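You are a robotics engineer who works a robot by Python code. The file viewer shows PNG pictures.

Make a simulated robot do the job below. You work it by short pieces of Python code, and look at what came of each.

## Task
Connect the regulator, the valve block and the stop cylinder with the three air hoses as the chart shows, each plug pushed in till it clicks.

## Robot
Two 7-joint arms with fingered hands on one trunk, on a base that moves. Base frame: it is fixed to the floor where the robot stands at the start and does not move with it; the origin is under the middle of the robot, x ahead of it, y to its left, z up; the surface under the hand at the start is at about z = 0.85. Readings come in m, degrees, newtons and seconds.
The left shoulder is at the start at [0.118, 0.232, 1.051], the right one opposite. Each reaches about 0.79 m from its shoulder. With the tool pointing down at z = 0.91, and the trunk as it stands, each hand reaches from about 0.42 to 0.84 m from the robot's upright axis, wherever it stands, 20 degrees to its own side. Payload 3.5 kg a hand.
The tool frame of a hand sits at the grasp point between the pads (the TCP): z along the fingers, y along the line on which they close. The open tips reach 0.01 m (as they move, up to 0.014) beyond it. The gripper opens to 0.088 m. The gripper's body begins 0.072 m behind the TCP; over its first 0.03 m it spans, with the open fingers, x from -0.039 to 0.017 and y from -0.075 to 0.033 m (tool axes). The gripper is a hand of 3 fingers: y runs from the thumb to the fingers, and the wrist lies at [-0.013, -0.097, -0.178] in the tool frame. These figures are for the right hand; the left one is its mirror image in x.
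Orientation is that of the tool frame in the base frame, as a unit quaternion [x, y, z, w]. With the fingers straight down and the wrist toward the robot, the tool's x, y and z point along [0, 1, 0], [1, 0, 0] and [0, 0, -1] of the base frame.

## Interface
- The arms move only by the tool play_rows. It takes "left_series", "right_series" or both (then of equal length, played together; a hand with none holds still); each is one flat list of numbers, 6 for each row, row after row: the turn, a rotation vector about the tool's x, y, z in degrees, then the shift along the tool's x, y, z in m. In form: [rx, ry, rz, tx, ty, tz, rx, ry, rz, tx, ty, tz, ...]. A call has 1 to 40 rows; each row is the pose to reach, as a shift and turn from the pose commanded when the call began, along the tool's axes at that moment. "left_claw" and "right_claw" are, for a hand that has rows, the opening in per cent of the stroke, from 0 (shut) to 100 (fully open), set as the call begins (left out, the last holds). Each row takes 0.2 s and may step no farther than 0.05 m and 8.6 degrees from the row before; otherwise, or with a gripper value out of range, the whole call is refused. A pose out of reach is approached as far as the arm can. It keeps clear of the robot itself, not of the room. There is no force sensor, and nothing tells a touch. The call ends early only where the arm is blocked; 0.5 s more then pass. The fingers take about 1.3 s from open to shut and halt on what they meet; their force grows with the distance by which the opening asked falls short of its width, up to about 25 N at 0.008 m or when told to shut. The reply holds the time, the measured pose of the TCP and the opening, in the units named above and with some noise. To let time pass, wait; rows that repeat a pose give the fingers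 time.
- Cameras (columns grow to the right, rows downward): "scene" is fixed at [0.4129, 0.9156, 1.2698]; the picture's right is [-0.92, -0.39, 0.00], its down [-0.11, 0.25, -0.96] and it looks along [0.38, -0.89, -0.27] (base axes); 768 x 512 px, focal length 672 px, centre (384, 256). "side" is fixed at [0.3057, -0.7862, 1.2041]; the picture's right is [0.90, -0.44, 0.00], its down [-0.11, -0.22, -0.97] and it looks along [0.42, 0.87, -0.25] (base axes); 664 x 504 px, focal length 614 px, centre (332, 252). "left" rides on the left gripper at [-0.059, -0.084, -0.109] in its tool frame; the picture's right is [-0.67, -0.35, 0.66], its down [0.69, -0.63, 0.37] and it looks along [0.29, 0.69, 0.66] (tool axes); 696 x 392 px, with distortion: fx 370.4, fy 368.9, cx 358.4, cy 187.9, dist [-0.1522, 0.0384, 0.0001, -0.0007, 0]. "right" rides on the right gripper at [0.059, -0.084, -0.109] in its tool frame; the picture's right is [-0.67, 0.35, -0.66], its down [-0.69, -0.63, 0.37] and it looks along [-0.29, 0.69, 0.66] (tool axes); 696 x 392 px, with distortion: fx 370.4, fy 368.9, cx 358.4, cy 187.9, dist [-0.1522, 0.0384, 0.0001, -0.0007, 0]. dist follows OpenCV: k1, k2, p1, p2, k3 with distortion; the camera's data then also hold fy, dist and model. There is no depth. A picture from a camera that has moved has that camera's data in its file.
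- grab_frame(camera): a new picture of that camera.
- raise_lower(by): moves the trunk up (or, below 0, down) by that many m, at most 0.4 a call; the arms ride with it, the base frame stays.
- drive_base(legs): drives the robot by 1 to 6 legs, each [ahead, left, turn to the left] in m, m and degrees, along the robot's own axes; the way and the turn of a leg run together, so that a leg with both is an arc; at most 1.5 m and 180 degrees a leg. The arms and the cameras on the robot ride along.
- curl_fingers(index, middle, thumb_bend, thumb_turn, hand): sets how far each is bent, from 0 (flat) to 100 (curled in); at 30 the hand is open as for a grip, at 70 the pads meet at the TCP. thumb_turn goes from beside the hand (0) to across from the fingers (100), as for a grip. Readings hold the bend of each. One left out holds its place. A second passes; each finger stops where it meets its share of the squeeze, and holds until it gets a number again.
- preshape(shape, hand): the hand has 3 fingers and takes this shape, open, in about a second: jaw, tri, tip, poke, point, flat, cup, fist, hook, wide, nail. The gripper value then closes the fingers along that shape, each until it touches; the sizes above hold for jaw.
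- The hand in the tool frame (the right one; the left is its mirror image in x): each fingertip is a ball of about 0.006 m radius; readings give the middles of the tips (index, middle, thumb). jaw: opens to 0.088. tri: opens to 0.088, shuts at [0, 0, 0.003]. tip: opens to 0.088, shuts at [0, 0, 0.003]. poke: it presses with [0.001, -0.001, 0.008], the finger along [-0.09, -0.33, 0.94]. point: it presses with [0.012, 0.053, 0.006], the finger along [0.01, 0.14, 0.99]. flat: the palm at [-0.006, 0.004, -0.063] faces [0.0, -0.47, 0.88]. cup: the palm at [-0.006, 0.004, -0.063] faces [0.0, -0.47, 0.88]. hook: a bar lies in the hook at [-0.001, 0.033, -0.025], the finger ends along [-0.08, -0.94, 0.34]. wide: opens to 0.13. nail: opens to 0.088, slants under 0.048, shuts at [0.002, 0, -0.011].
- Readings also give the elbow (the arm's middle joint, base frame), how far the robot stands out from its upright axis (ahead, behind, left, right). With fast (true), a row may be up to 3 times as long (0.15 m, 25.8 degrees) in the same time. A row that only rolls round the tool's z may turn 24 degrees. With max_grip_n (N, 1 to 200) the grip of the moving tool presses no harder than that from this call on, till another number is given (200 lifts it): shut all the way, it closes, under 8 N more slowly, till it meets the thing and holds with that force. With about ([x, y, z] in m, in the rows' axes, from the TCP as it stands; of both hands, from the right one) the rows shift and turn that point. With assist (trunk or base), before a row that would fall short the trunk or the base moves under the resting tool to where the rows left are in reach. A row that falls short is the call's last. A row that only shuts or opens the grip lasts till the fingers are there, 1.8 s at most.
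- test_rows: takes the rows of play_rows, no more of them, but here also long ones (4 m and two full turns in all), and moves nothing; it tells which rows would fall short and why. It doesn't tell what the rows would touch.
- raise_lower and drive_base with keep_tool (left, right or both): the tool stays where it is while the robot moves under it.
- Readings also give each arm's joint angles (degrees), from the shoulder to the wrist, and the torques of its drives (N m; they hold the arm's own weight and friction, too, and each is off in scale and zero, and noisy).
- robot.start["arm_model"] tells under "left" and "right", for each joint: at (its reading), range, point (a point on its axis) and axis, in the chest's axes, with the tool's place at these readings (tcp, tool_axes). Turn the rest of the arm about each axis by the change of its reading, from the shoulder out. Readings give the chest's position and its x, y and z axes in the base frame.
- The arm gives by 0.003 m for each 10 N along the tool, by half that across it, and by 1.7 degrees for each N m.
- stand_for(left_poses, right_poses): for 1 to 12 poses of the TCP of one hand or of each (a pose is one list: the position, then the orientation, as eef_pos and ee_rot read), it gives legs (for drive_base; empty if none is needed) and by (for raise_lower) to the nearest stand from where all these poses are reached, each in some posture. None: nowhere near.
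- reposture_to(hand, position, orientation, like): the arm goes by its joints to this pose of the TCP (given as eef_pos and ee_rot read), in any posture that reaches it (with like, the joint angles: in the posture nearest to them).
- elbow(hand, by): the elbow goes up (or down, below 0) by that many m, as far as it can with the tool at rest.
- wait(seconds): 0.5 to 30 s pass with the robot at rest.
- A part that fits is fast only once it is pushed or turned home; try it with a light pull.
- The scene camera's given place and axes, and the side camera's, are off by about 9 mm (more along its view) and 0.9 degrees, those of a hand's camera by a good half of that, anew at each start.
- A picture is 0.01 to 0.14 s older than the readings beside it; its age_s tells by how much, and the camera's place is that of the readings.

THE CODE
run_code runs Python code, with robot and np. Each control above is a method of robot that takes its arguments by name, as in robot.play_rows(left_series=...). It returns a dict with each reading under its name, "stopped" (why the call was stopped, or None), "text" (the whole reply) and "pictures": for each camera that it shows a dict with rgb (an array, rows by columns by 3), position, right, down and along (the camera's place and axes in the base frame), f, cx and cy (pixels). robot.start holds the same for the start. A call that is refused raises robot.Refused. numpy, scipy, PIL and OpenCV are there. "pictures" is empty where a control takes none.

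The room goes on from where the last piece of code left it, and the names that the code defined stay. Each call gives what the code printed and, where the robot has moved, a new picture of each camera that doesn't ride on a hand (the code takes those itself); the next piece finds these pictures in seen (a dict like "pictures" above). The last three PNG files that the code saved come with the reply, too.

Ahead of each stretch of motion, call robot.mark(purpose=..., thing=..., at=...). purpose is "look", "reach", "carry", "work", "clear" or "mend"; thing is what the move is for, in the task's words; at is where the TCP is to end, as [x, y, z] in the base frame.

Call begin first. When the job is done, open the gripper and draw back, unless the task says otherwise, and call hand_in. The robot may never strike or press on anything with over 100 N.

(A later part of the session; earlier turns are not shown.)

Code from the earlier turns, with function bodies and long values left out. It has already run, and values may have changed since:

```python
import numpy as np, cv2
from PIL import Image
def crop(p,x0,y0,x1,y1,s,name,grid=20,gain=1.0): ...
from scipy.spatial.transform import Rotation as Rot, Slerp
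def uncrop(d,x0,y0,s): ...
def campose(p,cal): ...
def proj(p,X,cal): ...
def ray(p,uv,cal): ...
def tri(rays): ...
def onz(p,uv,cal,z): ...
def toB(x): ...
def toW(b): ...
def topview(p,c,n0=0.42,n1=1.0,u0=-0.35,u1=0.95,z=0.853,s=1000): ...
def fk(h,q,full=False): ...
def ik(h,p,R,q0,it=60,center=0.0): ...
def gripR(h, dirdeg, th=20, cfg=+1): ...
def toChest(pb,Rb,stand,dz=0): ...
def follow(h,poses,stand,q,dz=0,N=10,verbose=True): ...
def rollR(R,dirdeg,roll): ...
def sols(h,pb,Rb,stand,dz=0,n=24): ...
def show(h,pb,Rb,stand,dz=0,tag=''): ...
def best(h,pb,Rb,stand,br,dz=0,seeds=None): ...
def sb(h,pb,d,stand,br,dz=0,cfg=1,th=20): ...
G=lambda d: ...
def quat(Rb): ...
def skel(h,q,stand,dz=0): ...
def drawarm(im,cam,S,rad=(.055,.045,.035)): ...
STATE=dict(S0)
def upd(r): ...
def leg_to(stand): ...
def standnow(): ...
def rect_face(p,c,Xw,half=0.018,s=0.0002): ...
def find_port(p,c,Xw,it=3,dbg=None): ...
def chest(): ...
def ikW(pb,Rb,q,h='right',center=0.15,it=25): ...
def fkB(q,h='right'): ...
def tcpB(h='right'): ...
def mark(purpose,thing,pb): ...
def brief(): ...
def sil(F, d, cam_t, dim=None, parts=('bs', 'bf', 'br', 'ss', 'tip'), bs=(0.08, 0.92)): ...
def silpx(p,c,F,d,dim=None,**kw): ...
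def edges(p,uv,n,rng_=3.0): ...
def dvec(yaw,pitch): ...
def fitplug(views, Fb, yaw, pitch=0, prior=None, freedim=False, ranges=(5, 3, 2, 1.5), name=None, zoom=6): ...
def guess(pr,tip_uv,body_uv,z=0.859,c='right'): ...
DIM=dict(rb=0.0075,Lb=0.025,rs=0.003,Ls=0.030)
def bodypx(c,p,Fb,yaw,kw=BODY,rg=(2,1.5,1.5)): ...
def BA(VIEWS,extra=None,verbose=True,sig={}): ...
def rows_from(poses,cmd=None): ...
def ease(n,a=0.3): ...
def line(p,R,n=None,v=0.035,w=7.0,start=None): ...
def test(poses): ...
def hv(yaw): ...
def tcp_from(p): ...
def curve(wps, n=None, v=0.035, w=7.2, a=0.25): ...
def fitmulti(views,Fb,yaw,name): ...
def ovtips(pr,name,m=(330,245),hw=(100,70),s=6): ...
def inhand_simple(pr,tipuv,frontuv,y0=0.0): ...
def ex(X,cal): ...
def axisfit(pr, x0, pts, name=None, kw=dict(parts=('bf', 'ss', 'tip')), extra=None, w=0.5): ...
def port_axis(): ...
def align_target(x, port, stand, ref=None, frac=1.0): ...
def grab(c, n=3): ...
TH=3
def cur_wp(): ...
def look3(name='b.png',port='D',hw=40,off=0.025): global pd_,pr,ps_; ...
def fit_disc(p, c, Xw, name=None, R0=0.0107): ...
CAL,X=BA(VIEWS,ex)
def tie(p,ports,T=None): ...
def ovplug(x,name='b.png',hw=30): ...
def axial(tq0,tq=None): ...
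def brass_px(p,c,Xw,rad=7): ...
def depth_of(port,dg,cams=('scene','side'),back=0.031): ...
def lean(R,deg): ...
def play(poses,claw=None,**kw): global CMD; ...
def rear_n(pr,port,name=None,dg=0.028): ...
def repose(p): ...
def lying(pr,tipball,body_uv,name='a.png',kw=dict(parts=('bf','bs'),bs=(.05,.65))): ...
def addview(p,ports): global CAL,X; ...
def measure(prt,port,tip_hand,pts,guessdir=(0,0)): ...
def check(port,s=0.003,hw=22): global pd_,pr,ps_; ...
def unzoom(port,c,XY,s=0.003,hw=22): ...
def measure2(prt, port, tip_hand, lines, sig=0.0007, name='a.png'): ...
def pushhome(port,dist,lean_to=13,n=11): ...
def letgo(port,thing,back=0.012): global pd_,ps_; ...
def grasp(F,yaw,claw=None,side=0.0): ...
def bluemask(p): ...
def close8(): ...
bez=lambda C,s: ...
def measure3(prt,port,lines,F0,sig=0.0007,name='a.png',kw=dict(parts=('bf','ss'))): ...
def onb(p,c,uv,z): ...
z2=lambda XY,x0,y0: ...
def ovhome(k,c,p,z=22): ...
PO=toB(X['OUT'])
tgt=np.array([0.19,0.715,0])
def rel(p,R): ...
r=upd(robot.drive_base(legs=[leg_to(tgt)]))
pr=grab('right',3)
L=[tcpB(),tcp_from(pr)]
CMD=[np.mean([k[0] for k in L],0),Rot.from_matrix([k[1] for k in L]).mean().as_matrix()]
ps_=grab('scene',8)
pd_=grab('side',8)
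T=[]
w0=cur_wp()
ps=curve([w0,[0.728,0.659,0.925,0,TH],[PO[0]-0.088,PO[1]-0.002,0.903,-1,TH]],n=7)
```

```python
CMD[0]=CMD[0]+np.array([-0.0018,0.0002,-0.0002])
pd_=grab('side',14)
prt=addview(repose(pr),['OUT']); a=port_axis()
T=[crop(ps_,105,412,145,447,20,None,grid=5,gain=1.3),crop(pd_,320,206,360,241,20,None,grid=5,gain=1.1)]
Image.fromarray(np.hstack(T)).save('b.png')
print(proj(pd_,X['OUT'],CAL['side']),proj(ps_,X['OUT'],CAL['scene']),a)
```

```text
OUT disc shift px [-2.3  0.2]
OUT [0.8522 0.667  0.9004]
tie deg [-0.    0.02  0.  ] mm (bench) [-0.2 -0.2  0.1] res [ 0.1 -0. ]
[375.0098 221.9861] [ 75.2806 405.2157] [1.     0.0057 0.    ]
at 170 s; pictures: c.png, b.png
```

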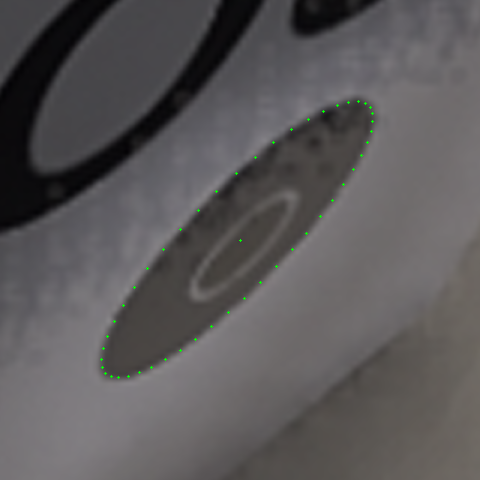

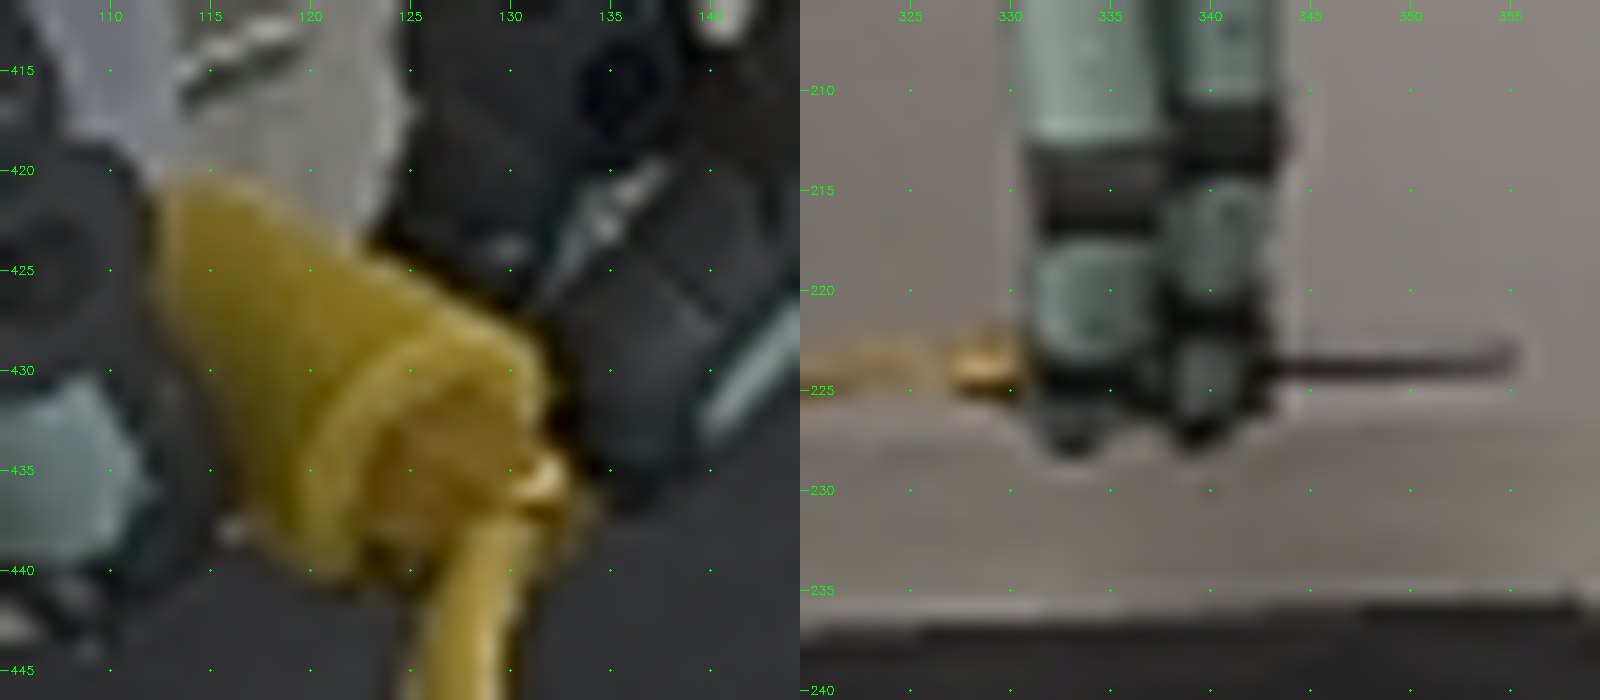

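```python
x=measure(prt,'OUT',np.array([269.5,193.0]),[('scene',ps_,-0.0255,(125.3,434.5)),('side',pd_,0.027,(354,223.05)),('side',pd_,-0.0315,(329,223.8))])
```

```text
front [0.7758 0.6661 0.9007] yaw,pitch [ 0.8 -0.4] tip [0.8058 0.6665 0.9004] pt res [array([0.1, 0. ]), array([ 0.1, -0.2]), array([ 0.1, -0.1])]
tip from port axis mm [ 0.   -0.23  0.06] stand-off 46.4
front in tool [14.4923 -1.6081  2.8605] axis in tool [ 0.9979 -0.0301  0.0568]
at 170 s; pictures: a.png, b.png
```

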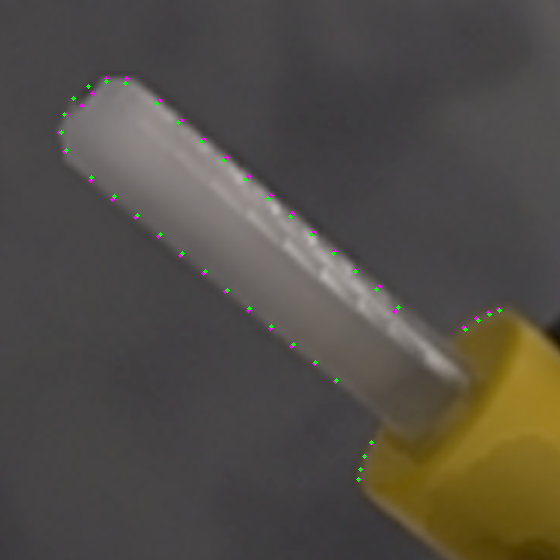

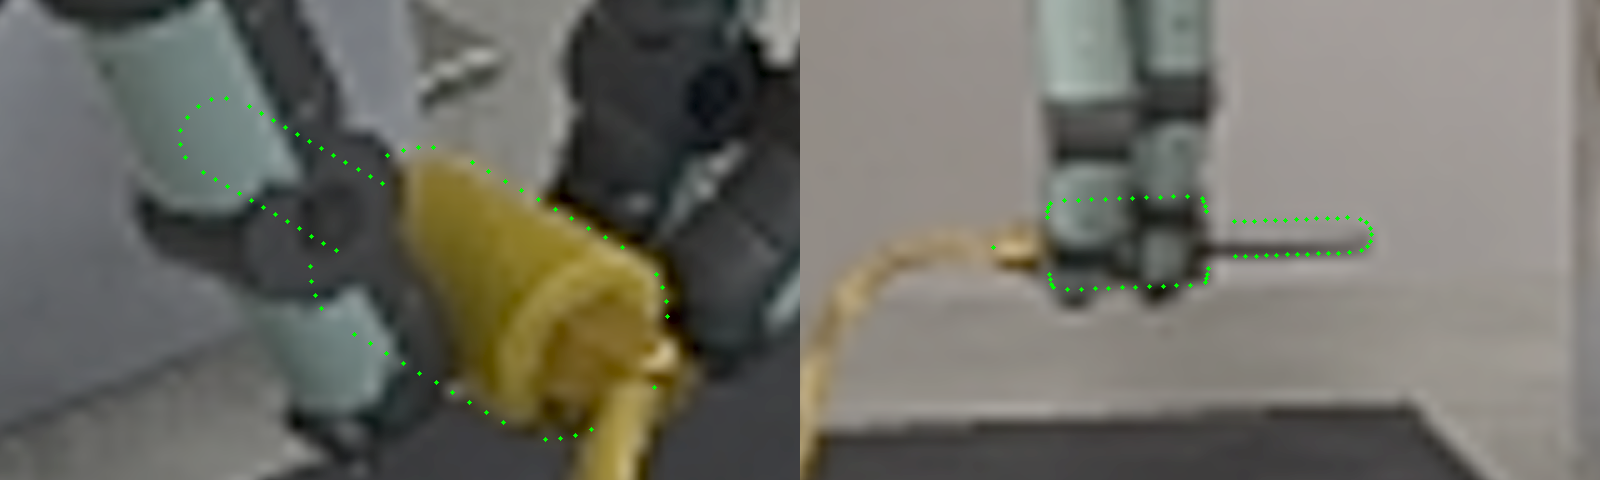

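```python
pT,RT=align_target(x,toB(X['OUT']),0.003); pT=pT+[0,0.0005,0.0007]; print(pT,CMD[0])
play(line(pT,RT,n=6)); TQ0=list(STATE['right_joint torques']); check('OUT',hw=26)
```

```text
[0.8055 0.6661 0.9031] [0.7621 0.6648 0.9028]
t 171.5 stopped None tcp [0.8071 0.6668 0.903 ] open 0.0078 q [128.8, 18.0, -112.3, 53.8, -118.7, 128.0, -81.3] elbow [0.586 0.56  1.141] chest z 1.0364
   tips [[0.0047, 0.0103, 0.0046], [-0.0089, 0.012, 0.003], [-0.0004, -0.0119, 0.003]] torq [10.47, 5.49, 4.69, -2.96, -0.3, -0.07, 0.1] bend [66.0, 65.0, 66.0, 100.0]
   off cmd mm [ 1.6  0.7 -0.1] deg [ 0.16 -0.02 -0.22]
at 172 s; pictures: scene, side, b.png, a.png
```

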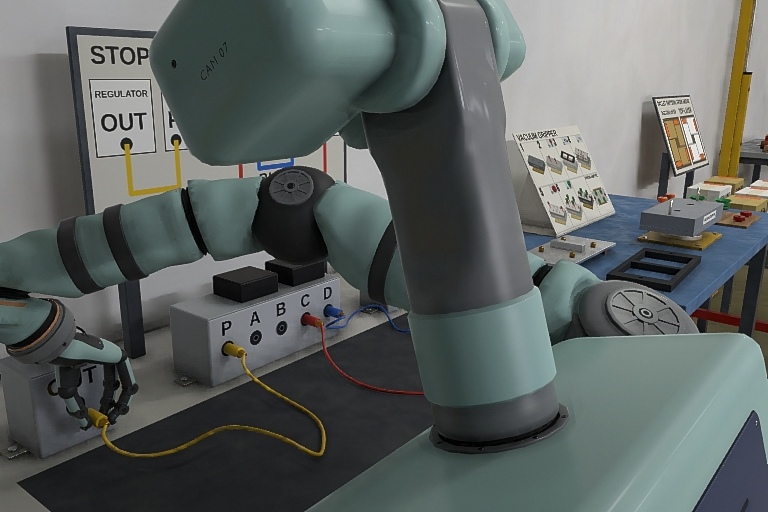

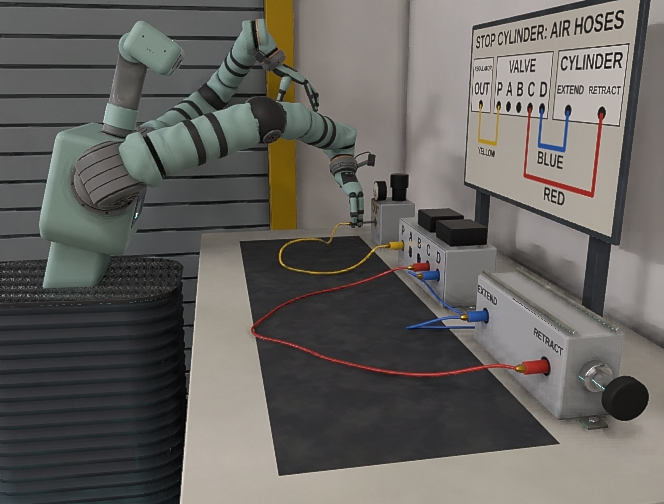

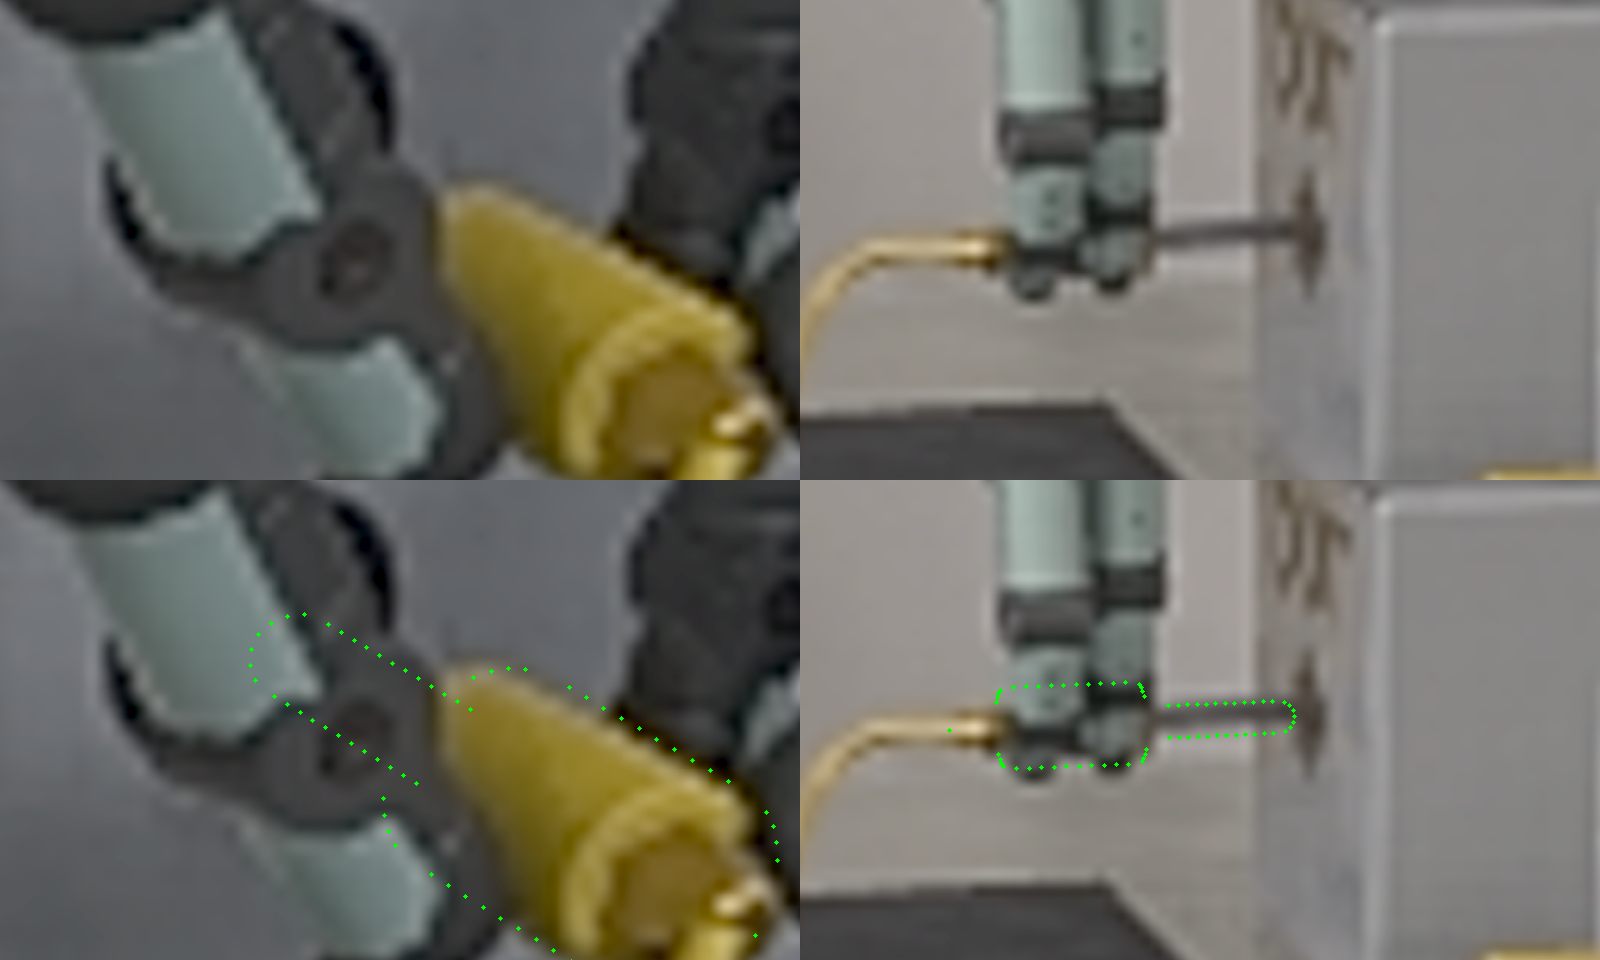

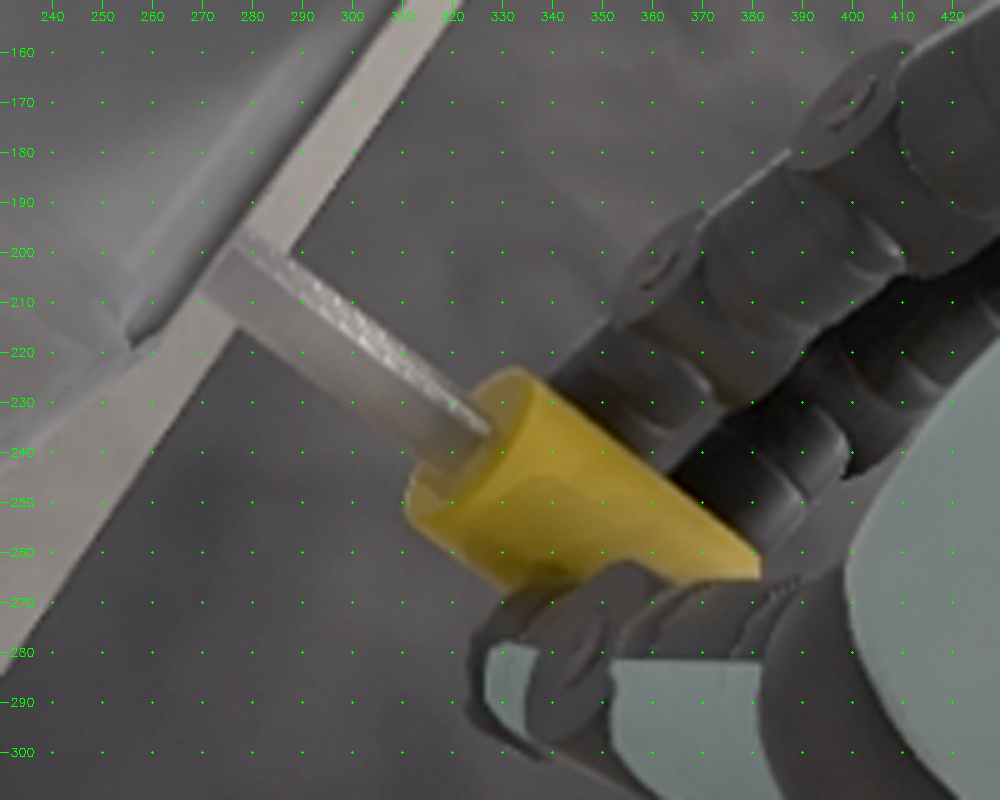

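```python
pd_=grab('side',16); ps_=grab('scene',10); prs=[grab('right',2) for i in range(3)]; pr=prs[-1]
print([tcp_from(k)[0].round(4) for k in prs],CMD[0])
T=[crop(ps_,75,395,115,432,20,None,grid=5,gain=1.3),crop(pd_,343,204,383,241,20,None,grid=5,gain=1.0)]
Image.fromarray(np.hstack(T)).save('b.png')
F0=toB(X['OUT'])-a*0.032
print([proj(ps_,toW(F0+a*s),CAL['scene']).round(1) for s in(-.0255,0)],[proj(pd_,toW(F0+a*s),CAL['side']).round(1) for s in(-.0315,0.005,0.02,0.03)])
```

```text
[array([0.807 , 0.668 , 0.9018]), array([0.807 , 0.668 , 0.9018]), array([0.807 , 0.668 , 0.9018])] [0.8055 0.6661 0.9031]
[array([102.2, 421.5]), array([ 90. , 414.1])] [array([348.1, 223.1]), array([363.6, 222.5]), array([370. , 222.2]), array([374.2, 222. ])]
at 172 s; pictures: b.png
```

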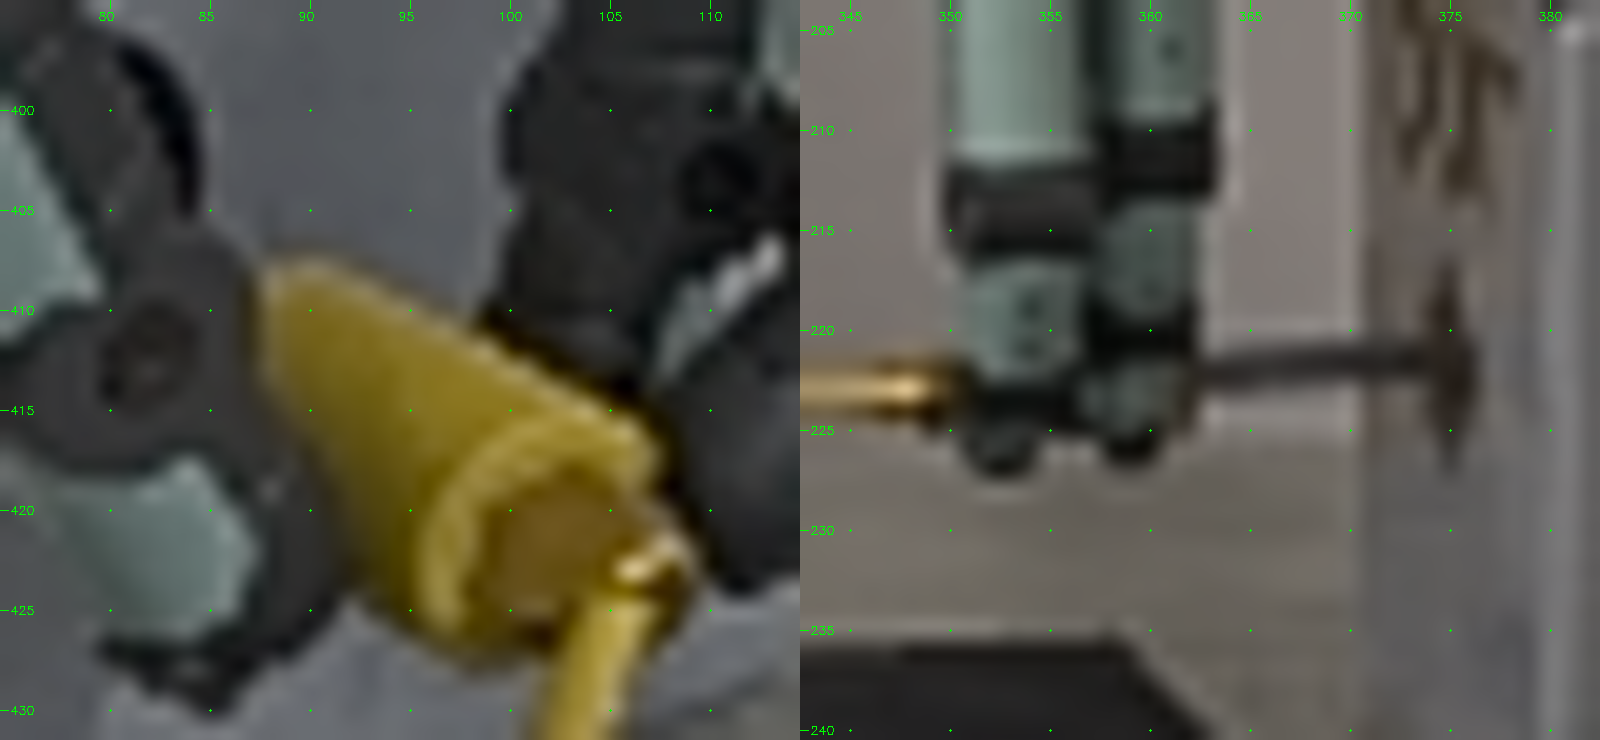

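```python
q=repose(pr)
def prior(x):
    F=toW(x[:3]); d=dvec(x[3],x[4]); r=list((proj(ps_,F-d*.0255,CAL['scene'])-[101.2,421.6])/.5)
    A,B=proj(pd_,np.array([F,F+d*.03]),CAL['side']); n=np.array([-(B-A)[1],(B-A)[0]]); n/=np.linalg.norm(n)
    r+=[(np.array(uv)-A)@n/.2 for uv in((348,223.05),(364,222.05),(370,221.55))]
    return np.array(r)*2
x=fitplug([('right',q,dict(parts=('bf','ss','bs'),bs=(.05,.35)))],toB(X['OUT'])-a*0.0315+[0,.002,.0005],3,1,prior=prior,ranges=(4,3,2,1.5),name='a.png')
tip=x[:3]+toB(dvec(x[3],x[4]))*DIM['Ls']; e=tip-toB(X['OUT']); print('yaw,pitch',np.degrees(x[3:5]).round(1),'tip off',((e-a*(e@a))*1e3).round(2),'stand-off',round(-e@a*1e3,1),'res',(prior(x)/2).round(1))
p_,R_=tcp_from(q); print('front in tool',R_.T@(x[:3]-p_)*1e3,'axis',R_.T@toB(dvec(x[3],x[4])))
ovplug(x,hw=26)
```

```text
yaw,pitch [3.2 0.9] tip off [-0.02  3.39  0.94] stand-off 1.3 res [ 0.2 -0.3 -0.2  0.3 -0.2]
front in tool [14.2474 -2.1236  2.685 ] axis [ 0.9956 -0.083   0.0439]
at 172 s; pictures: a.png, b.png
```

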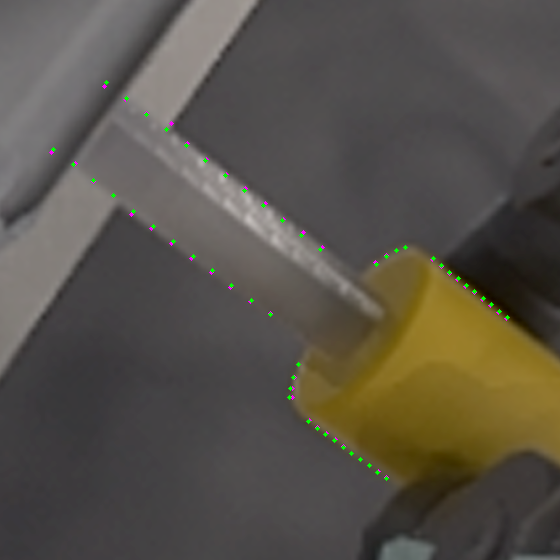

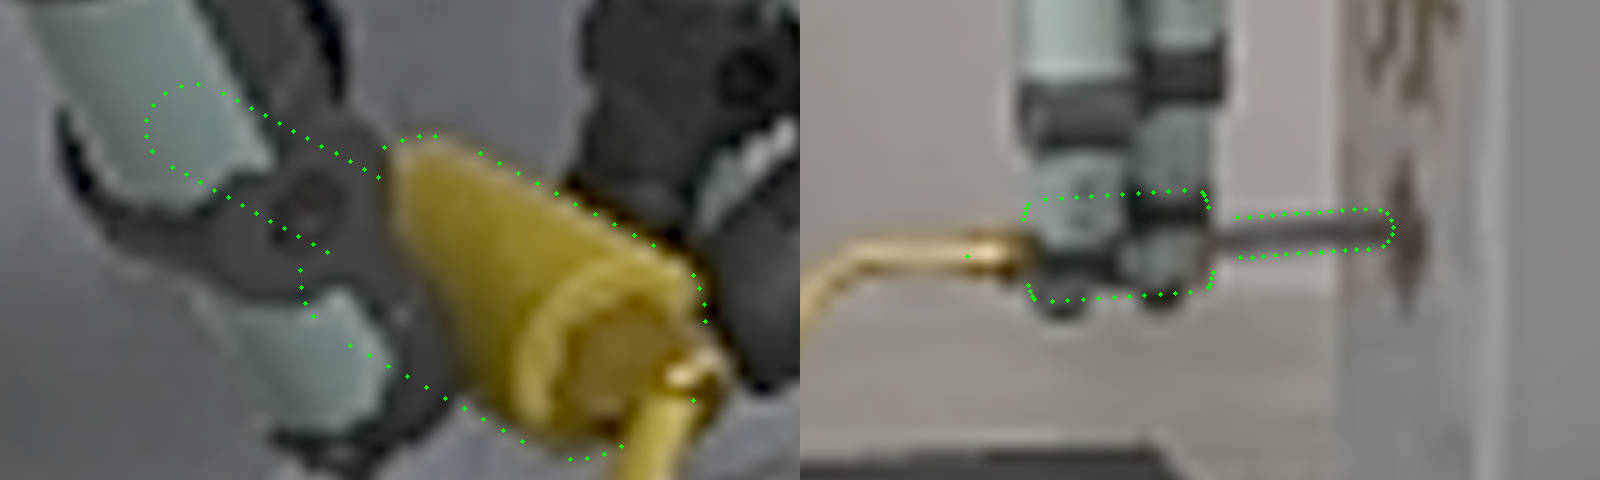

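```python
pT,RT=align_target(x,toB(X['OUT']),0.0027); print((pT-CMD[0])*1e3)
play(line(pT,RT,n=3)); TQ0=list(STATE['right_joint torques']); check('OUT',hw=26)
pd_=grab('side',16); ps_=grab('scene',10)
T=[crop(ps_,75,395,115,432,20,None,grid=5,gain=1.3),crop(pd_,343,204,383,241,20,None,grid=5,gain=1.0)]
Image.fromarray(np.hstack(T)).save('c.png')
```

```text
[-1.4898 -1.1234 -0.205 ]
t 172.5 stopped None tcp [0.8071 0.6664 0.9022] open 0.0084 q [128.6, 17.2, -113.4, 51.3, -117.9, 130.2, -82.5] elbow [0.589 0.564 1.142] chest z 1.0364
   tips [[0.0047, 0.0103, 0.0046], [-0.0089, 0.012, 0.003], [-0.0002, -0.0126, 0.0027]] torq [10.26, 4.46, 3.89, -2.94, -0.27, 0.01, 0.06] bend [65.0, 65.0, 65.0, 100.0]
   off cmd mm [ 3.1  1.4 -0.7] deg [ 0.02 -0.05 -0.13]
at 173 s; pictures: scene, side, b.png, a.png, c.png
```

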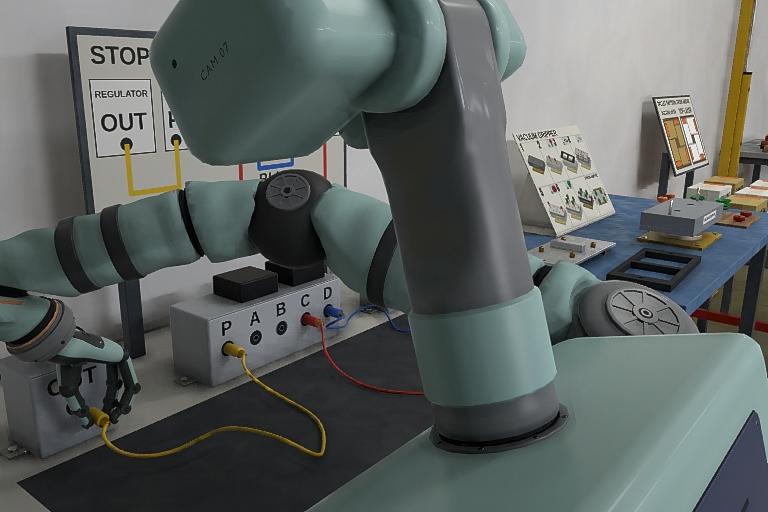

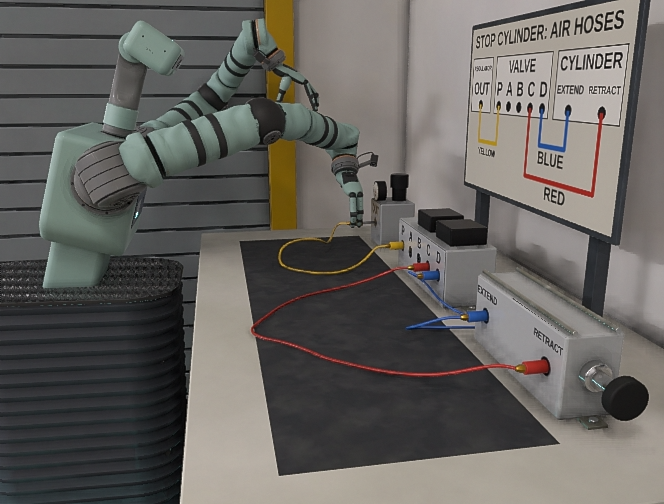

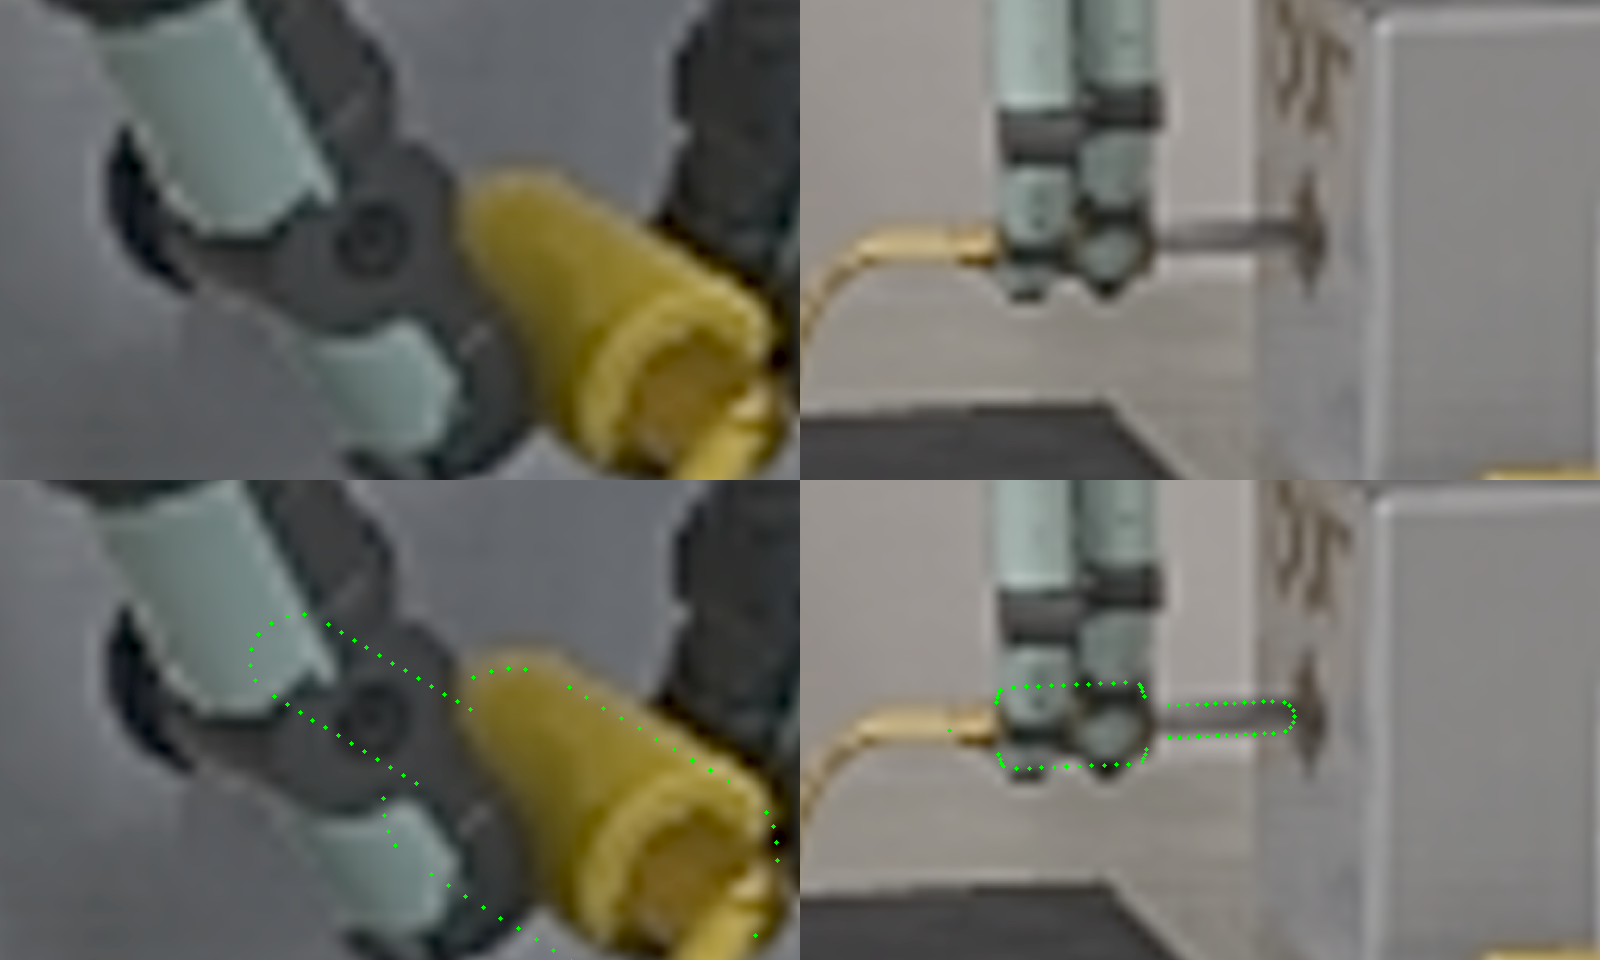

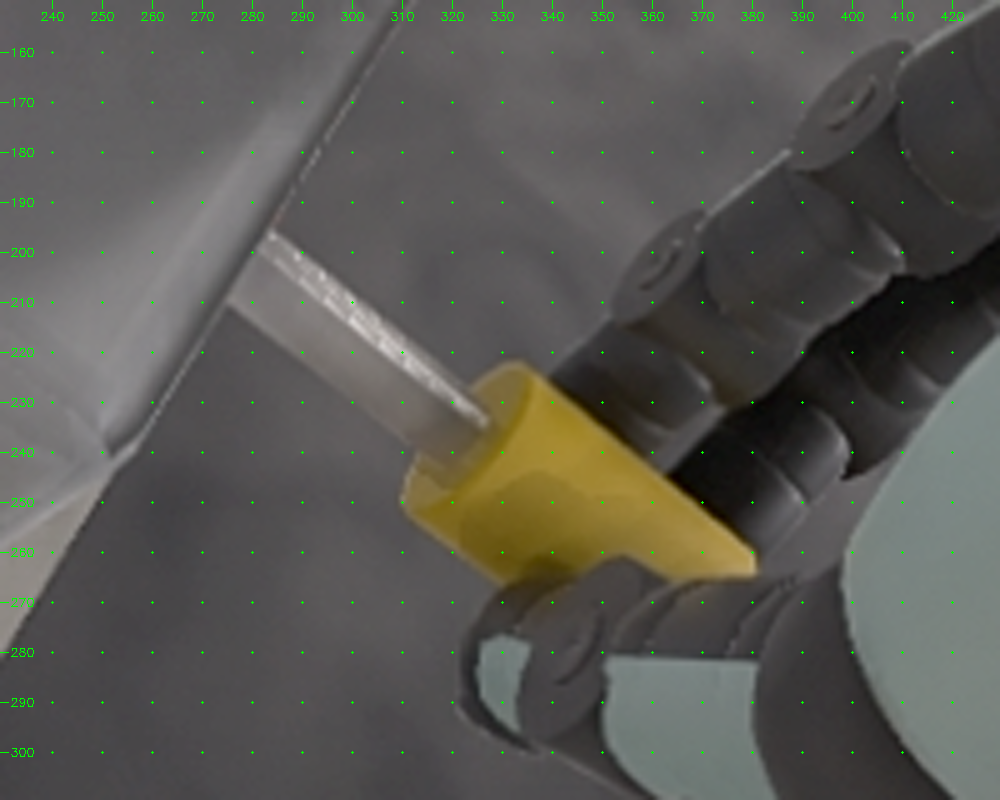

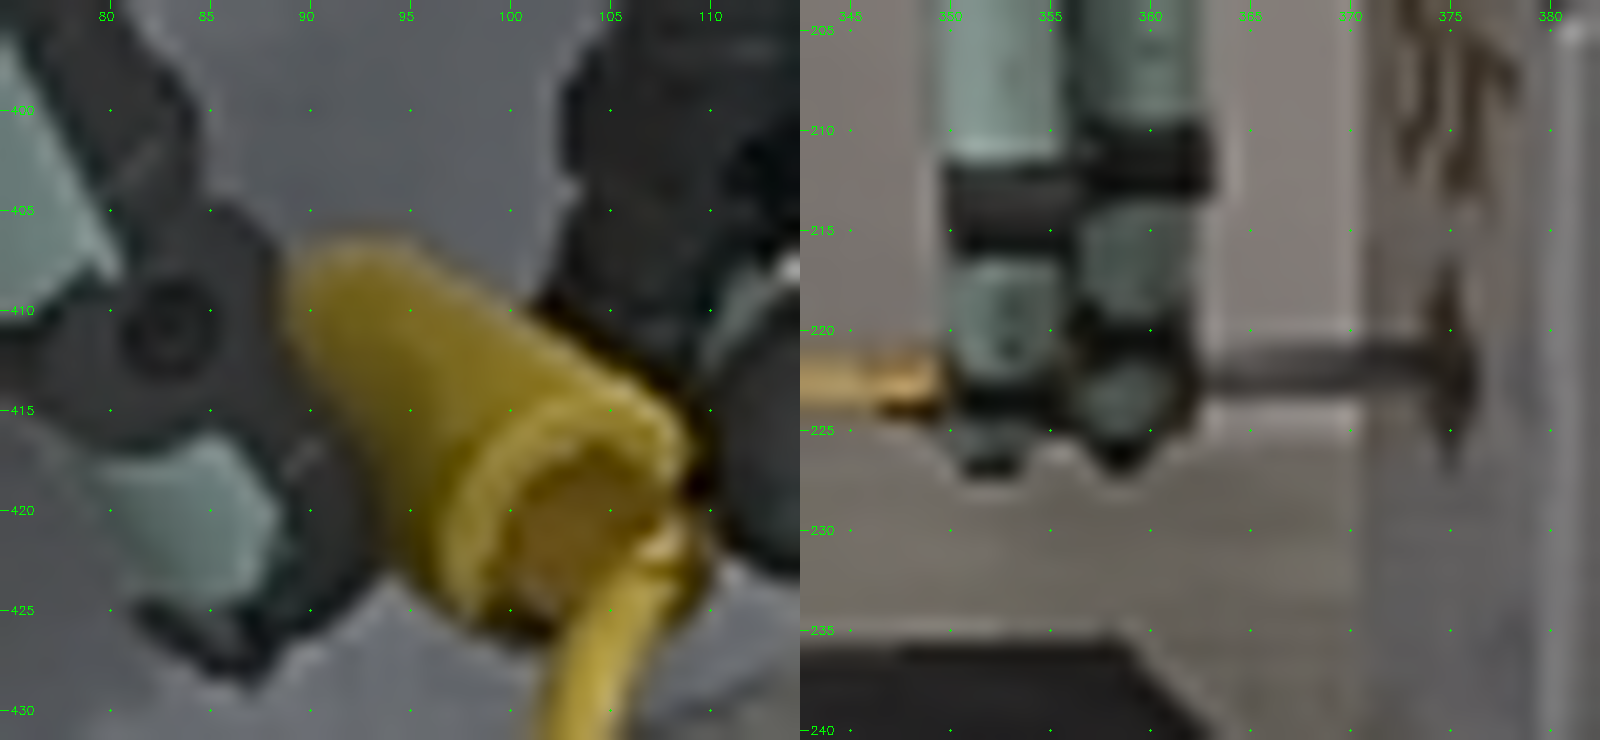

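```python
print(tcp_from(pr)[0],tcpB()[0],CMD[0])
CMD[0]=CMD[0]+np.array([0.0014,0.0008,-0.0005])
q=repose(pr)
def prior(x):
    F=toW(x[:3]); d=dvec(x[3],x[4]); r=list((proj(ps_,F-d*.0255,CAL['scene'])-[102.3,420.6])/.5)
    A,B=proj(pd_,np.array([F,F+d*.03]),CAL['side']); n=np.array([-(B-A)[1],(B-A)[0]]); n/=np.linalg.norm(n)
    r+=[(np.array(uv)-A)@n/.2 for uv in((348,222.7),(364,222.05),(370,221.9))]
    return np.array(r)*2
x=fitplug([('right',q,dict(parts=('bf','ss','bs'),bs=(.05,.35)))],toB(X['OUT'])-a*0.032+[0,.000,.0005],0,0,prior=prior,ranges=(4,3,2,1.5),name='a.png')
tip=x[:3]+toB(dvec(x[3],x[4]))*DIM['Ls']; e=tip-toB(X['OUT']); print('yaw,pitch',np.degrees(x[3:5]).round(1),'tip off',((e-a*(e@a))*1e3).round(2),'stand-off',round(-e@a*1e3,1),'res',(prior(x)/2).round(1))
p_,R_=tcp_from(q); print('front in tool',R_.T@(x[:3]-p_)*1e3,'axis',R_.T@toB(dvec(x[3],x[4])))
ovplug(x,hw=26)
```

```text
[0.8055 0.6646 0.9035] [0.8071 0.6664 0.9022] [0.804  0.665  0.9029]
yaw,pitch [-0.4  0.1] tip off [ 0.   -0.67  0.85] stand-off 1.2 res [-1.1  0.2 -0.3 -0.4  0.1]
front in tool [14.8237 -2.0986  2.1988] axis [ 0.9968 -0.0684  0.042 ]
at 173 s; pictures: a.png, b.png
```

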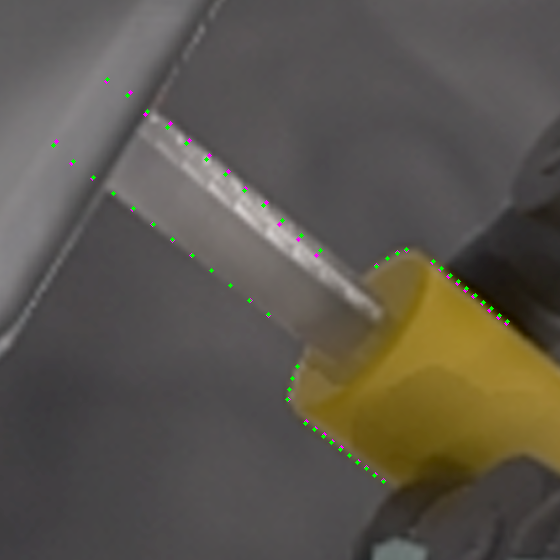

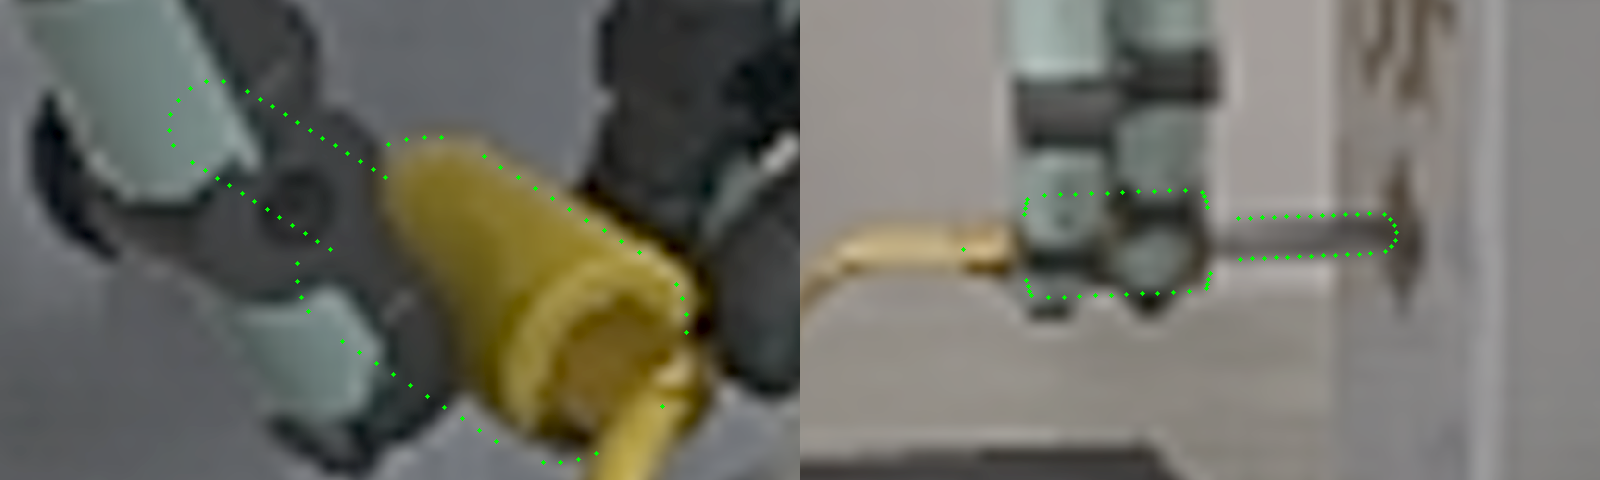

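```python
pT=CMD[0]+[0,0.001,-0.0008]; RT=CMD[1]
mark('work','yellow hose plug into the regulator OUT port',pT+a*0.040)
ps=[(pT,RT)]+[(pT+a*0.0105*s,RT) for s in ease(5)]
play(ps); axial(TQ0)
look3(port='OUT',off=0.025,hw=30)
```

```text
t 174.6 stopped None tcp [0.8153 0.666  0.9018] open 0.0084 q [127.9, 14.9, -114.7, 46.1, -117.8, 130.4, -85.7] elbow [0.587 0.575 1.133] chest z 1.0364
   tips [[0.0047, 0.0103, 0.0046], [-0.0089, 0.012, 0.003], [-0.0002, -0.0126, 0.0027]] torq [10.14, 5.6, 3.58, -3.01, -0.34, 0.02, 0.11] bend [66.0, 65.0, 65.0, 100.0]
   off cmd mm [-0.6 -0.8  0.2] deg [ 0.03 -0.16  0.09]
   J [ 0.082  0.193 -0.089 -0.2   -0.147 -0.159  0.028] dtau [-0.12  1.14 -0.31 -0.07 -0.07  0.01  0.05] push N 0.4
tcp by camera [0.8151 0.6659 0.9021] port px [277.7275 202.696 ]
at 175 s; pictures: scene, side, b.png, a.png
```

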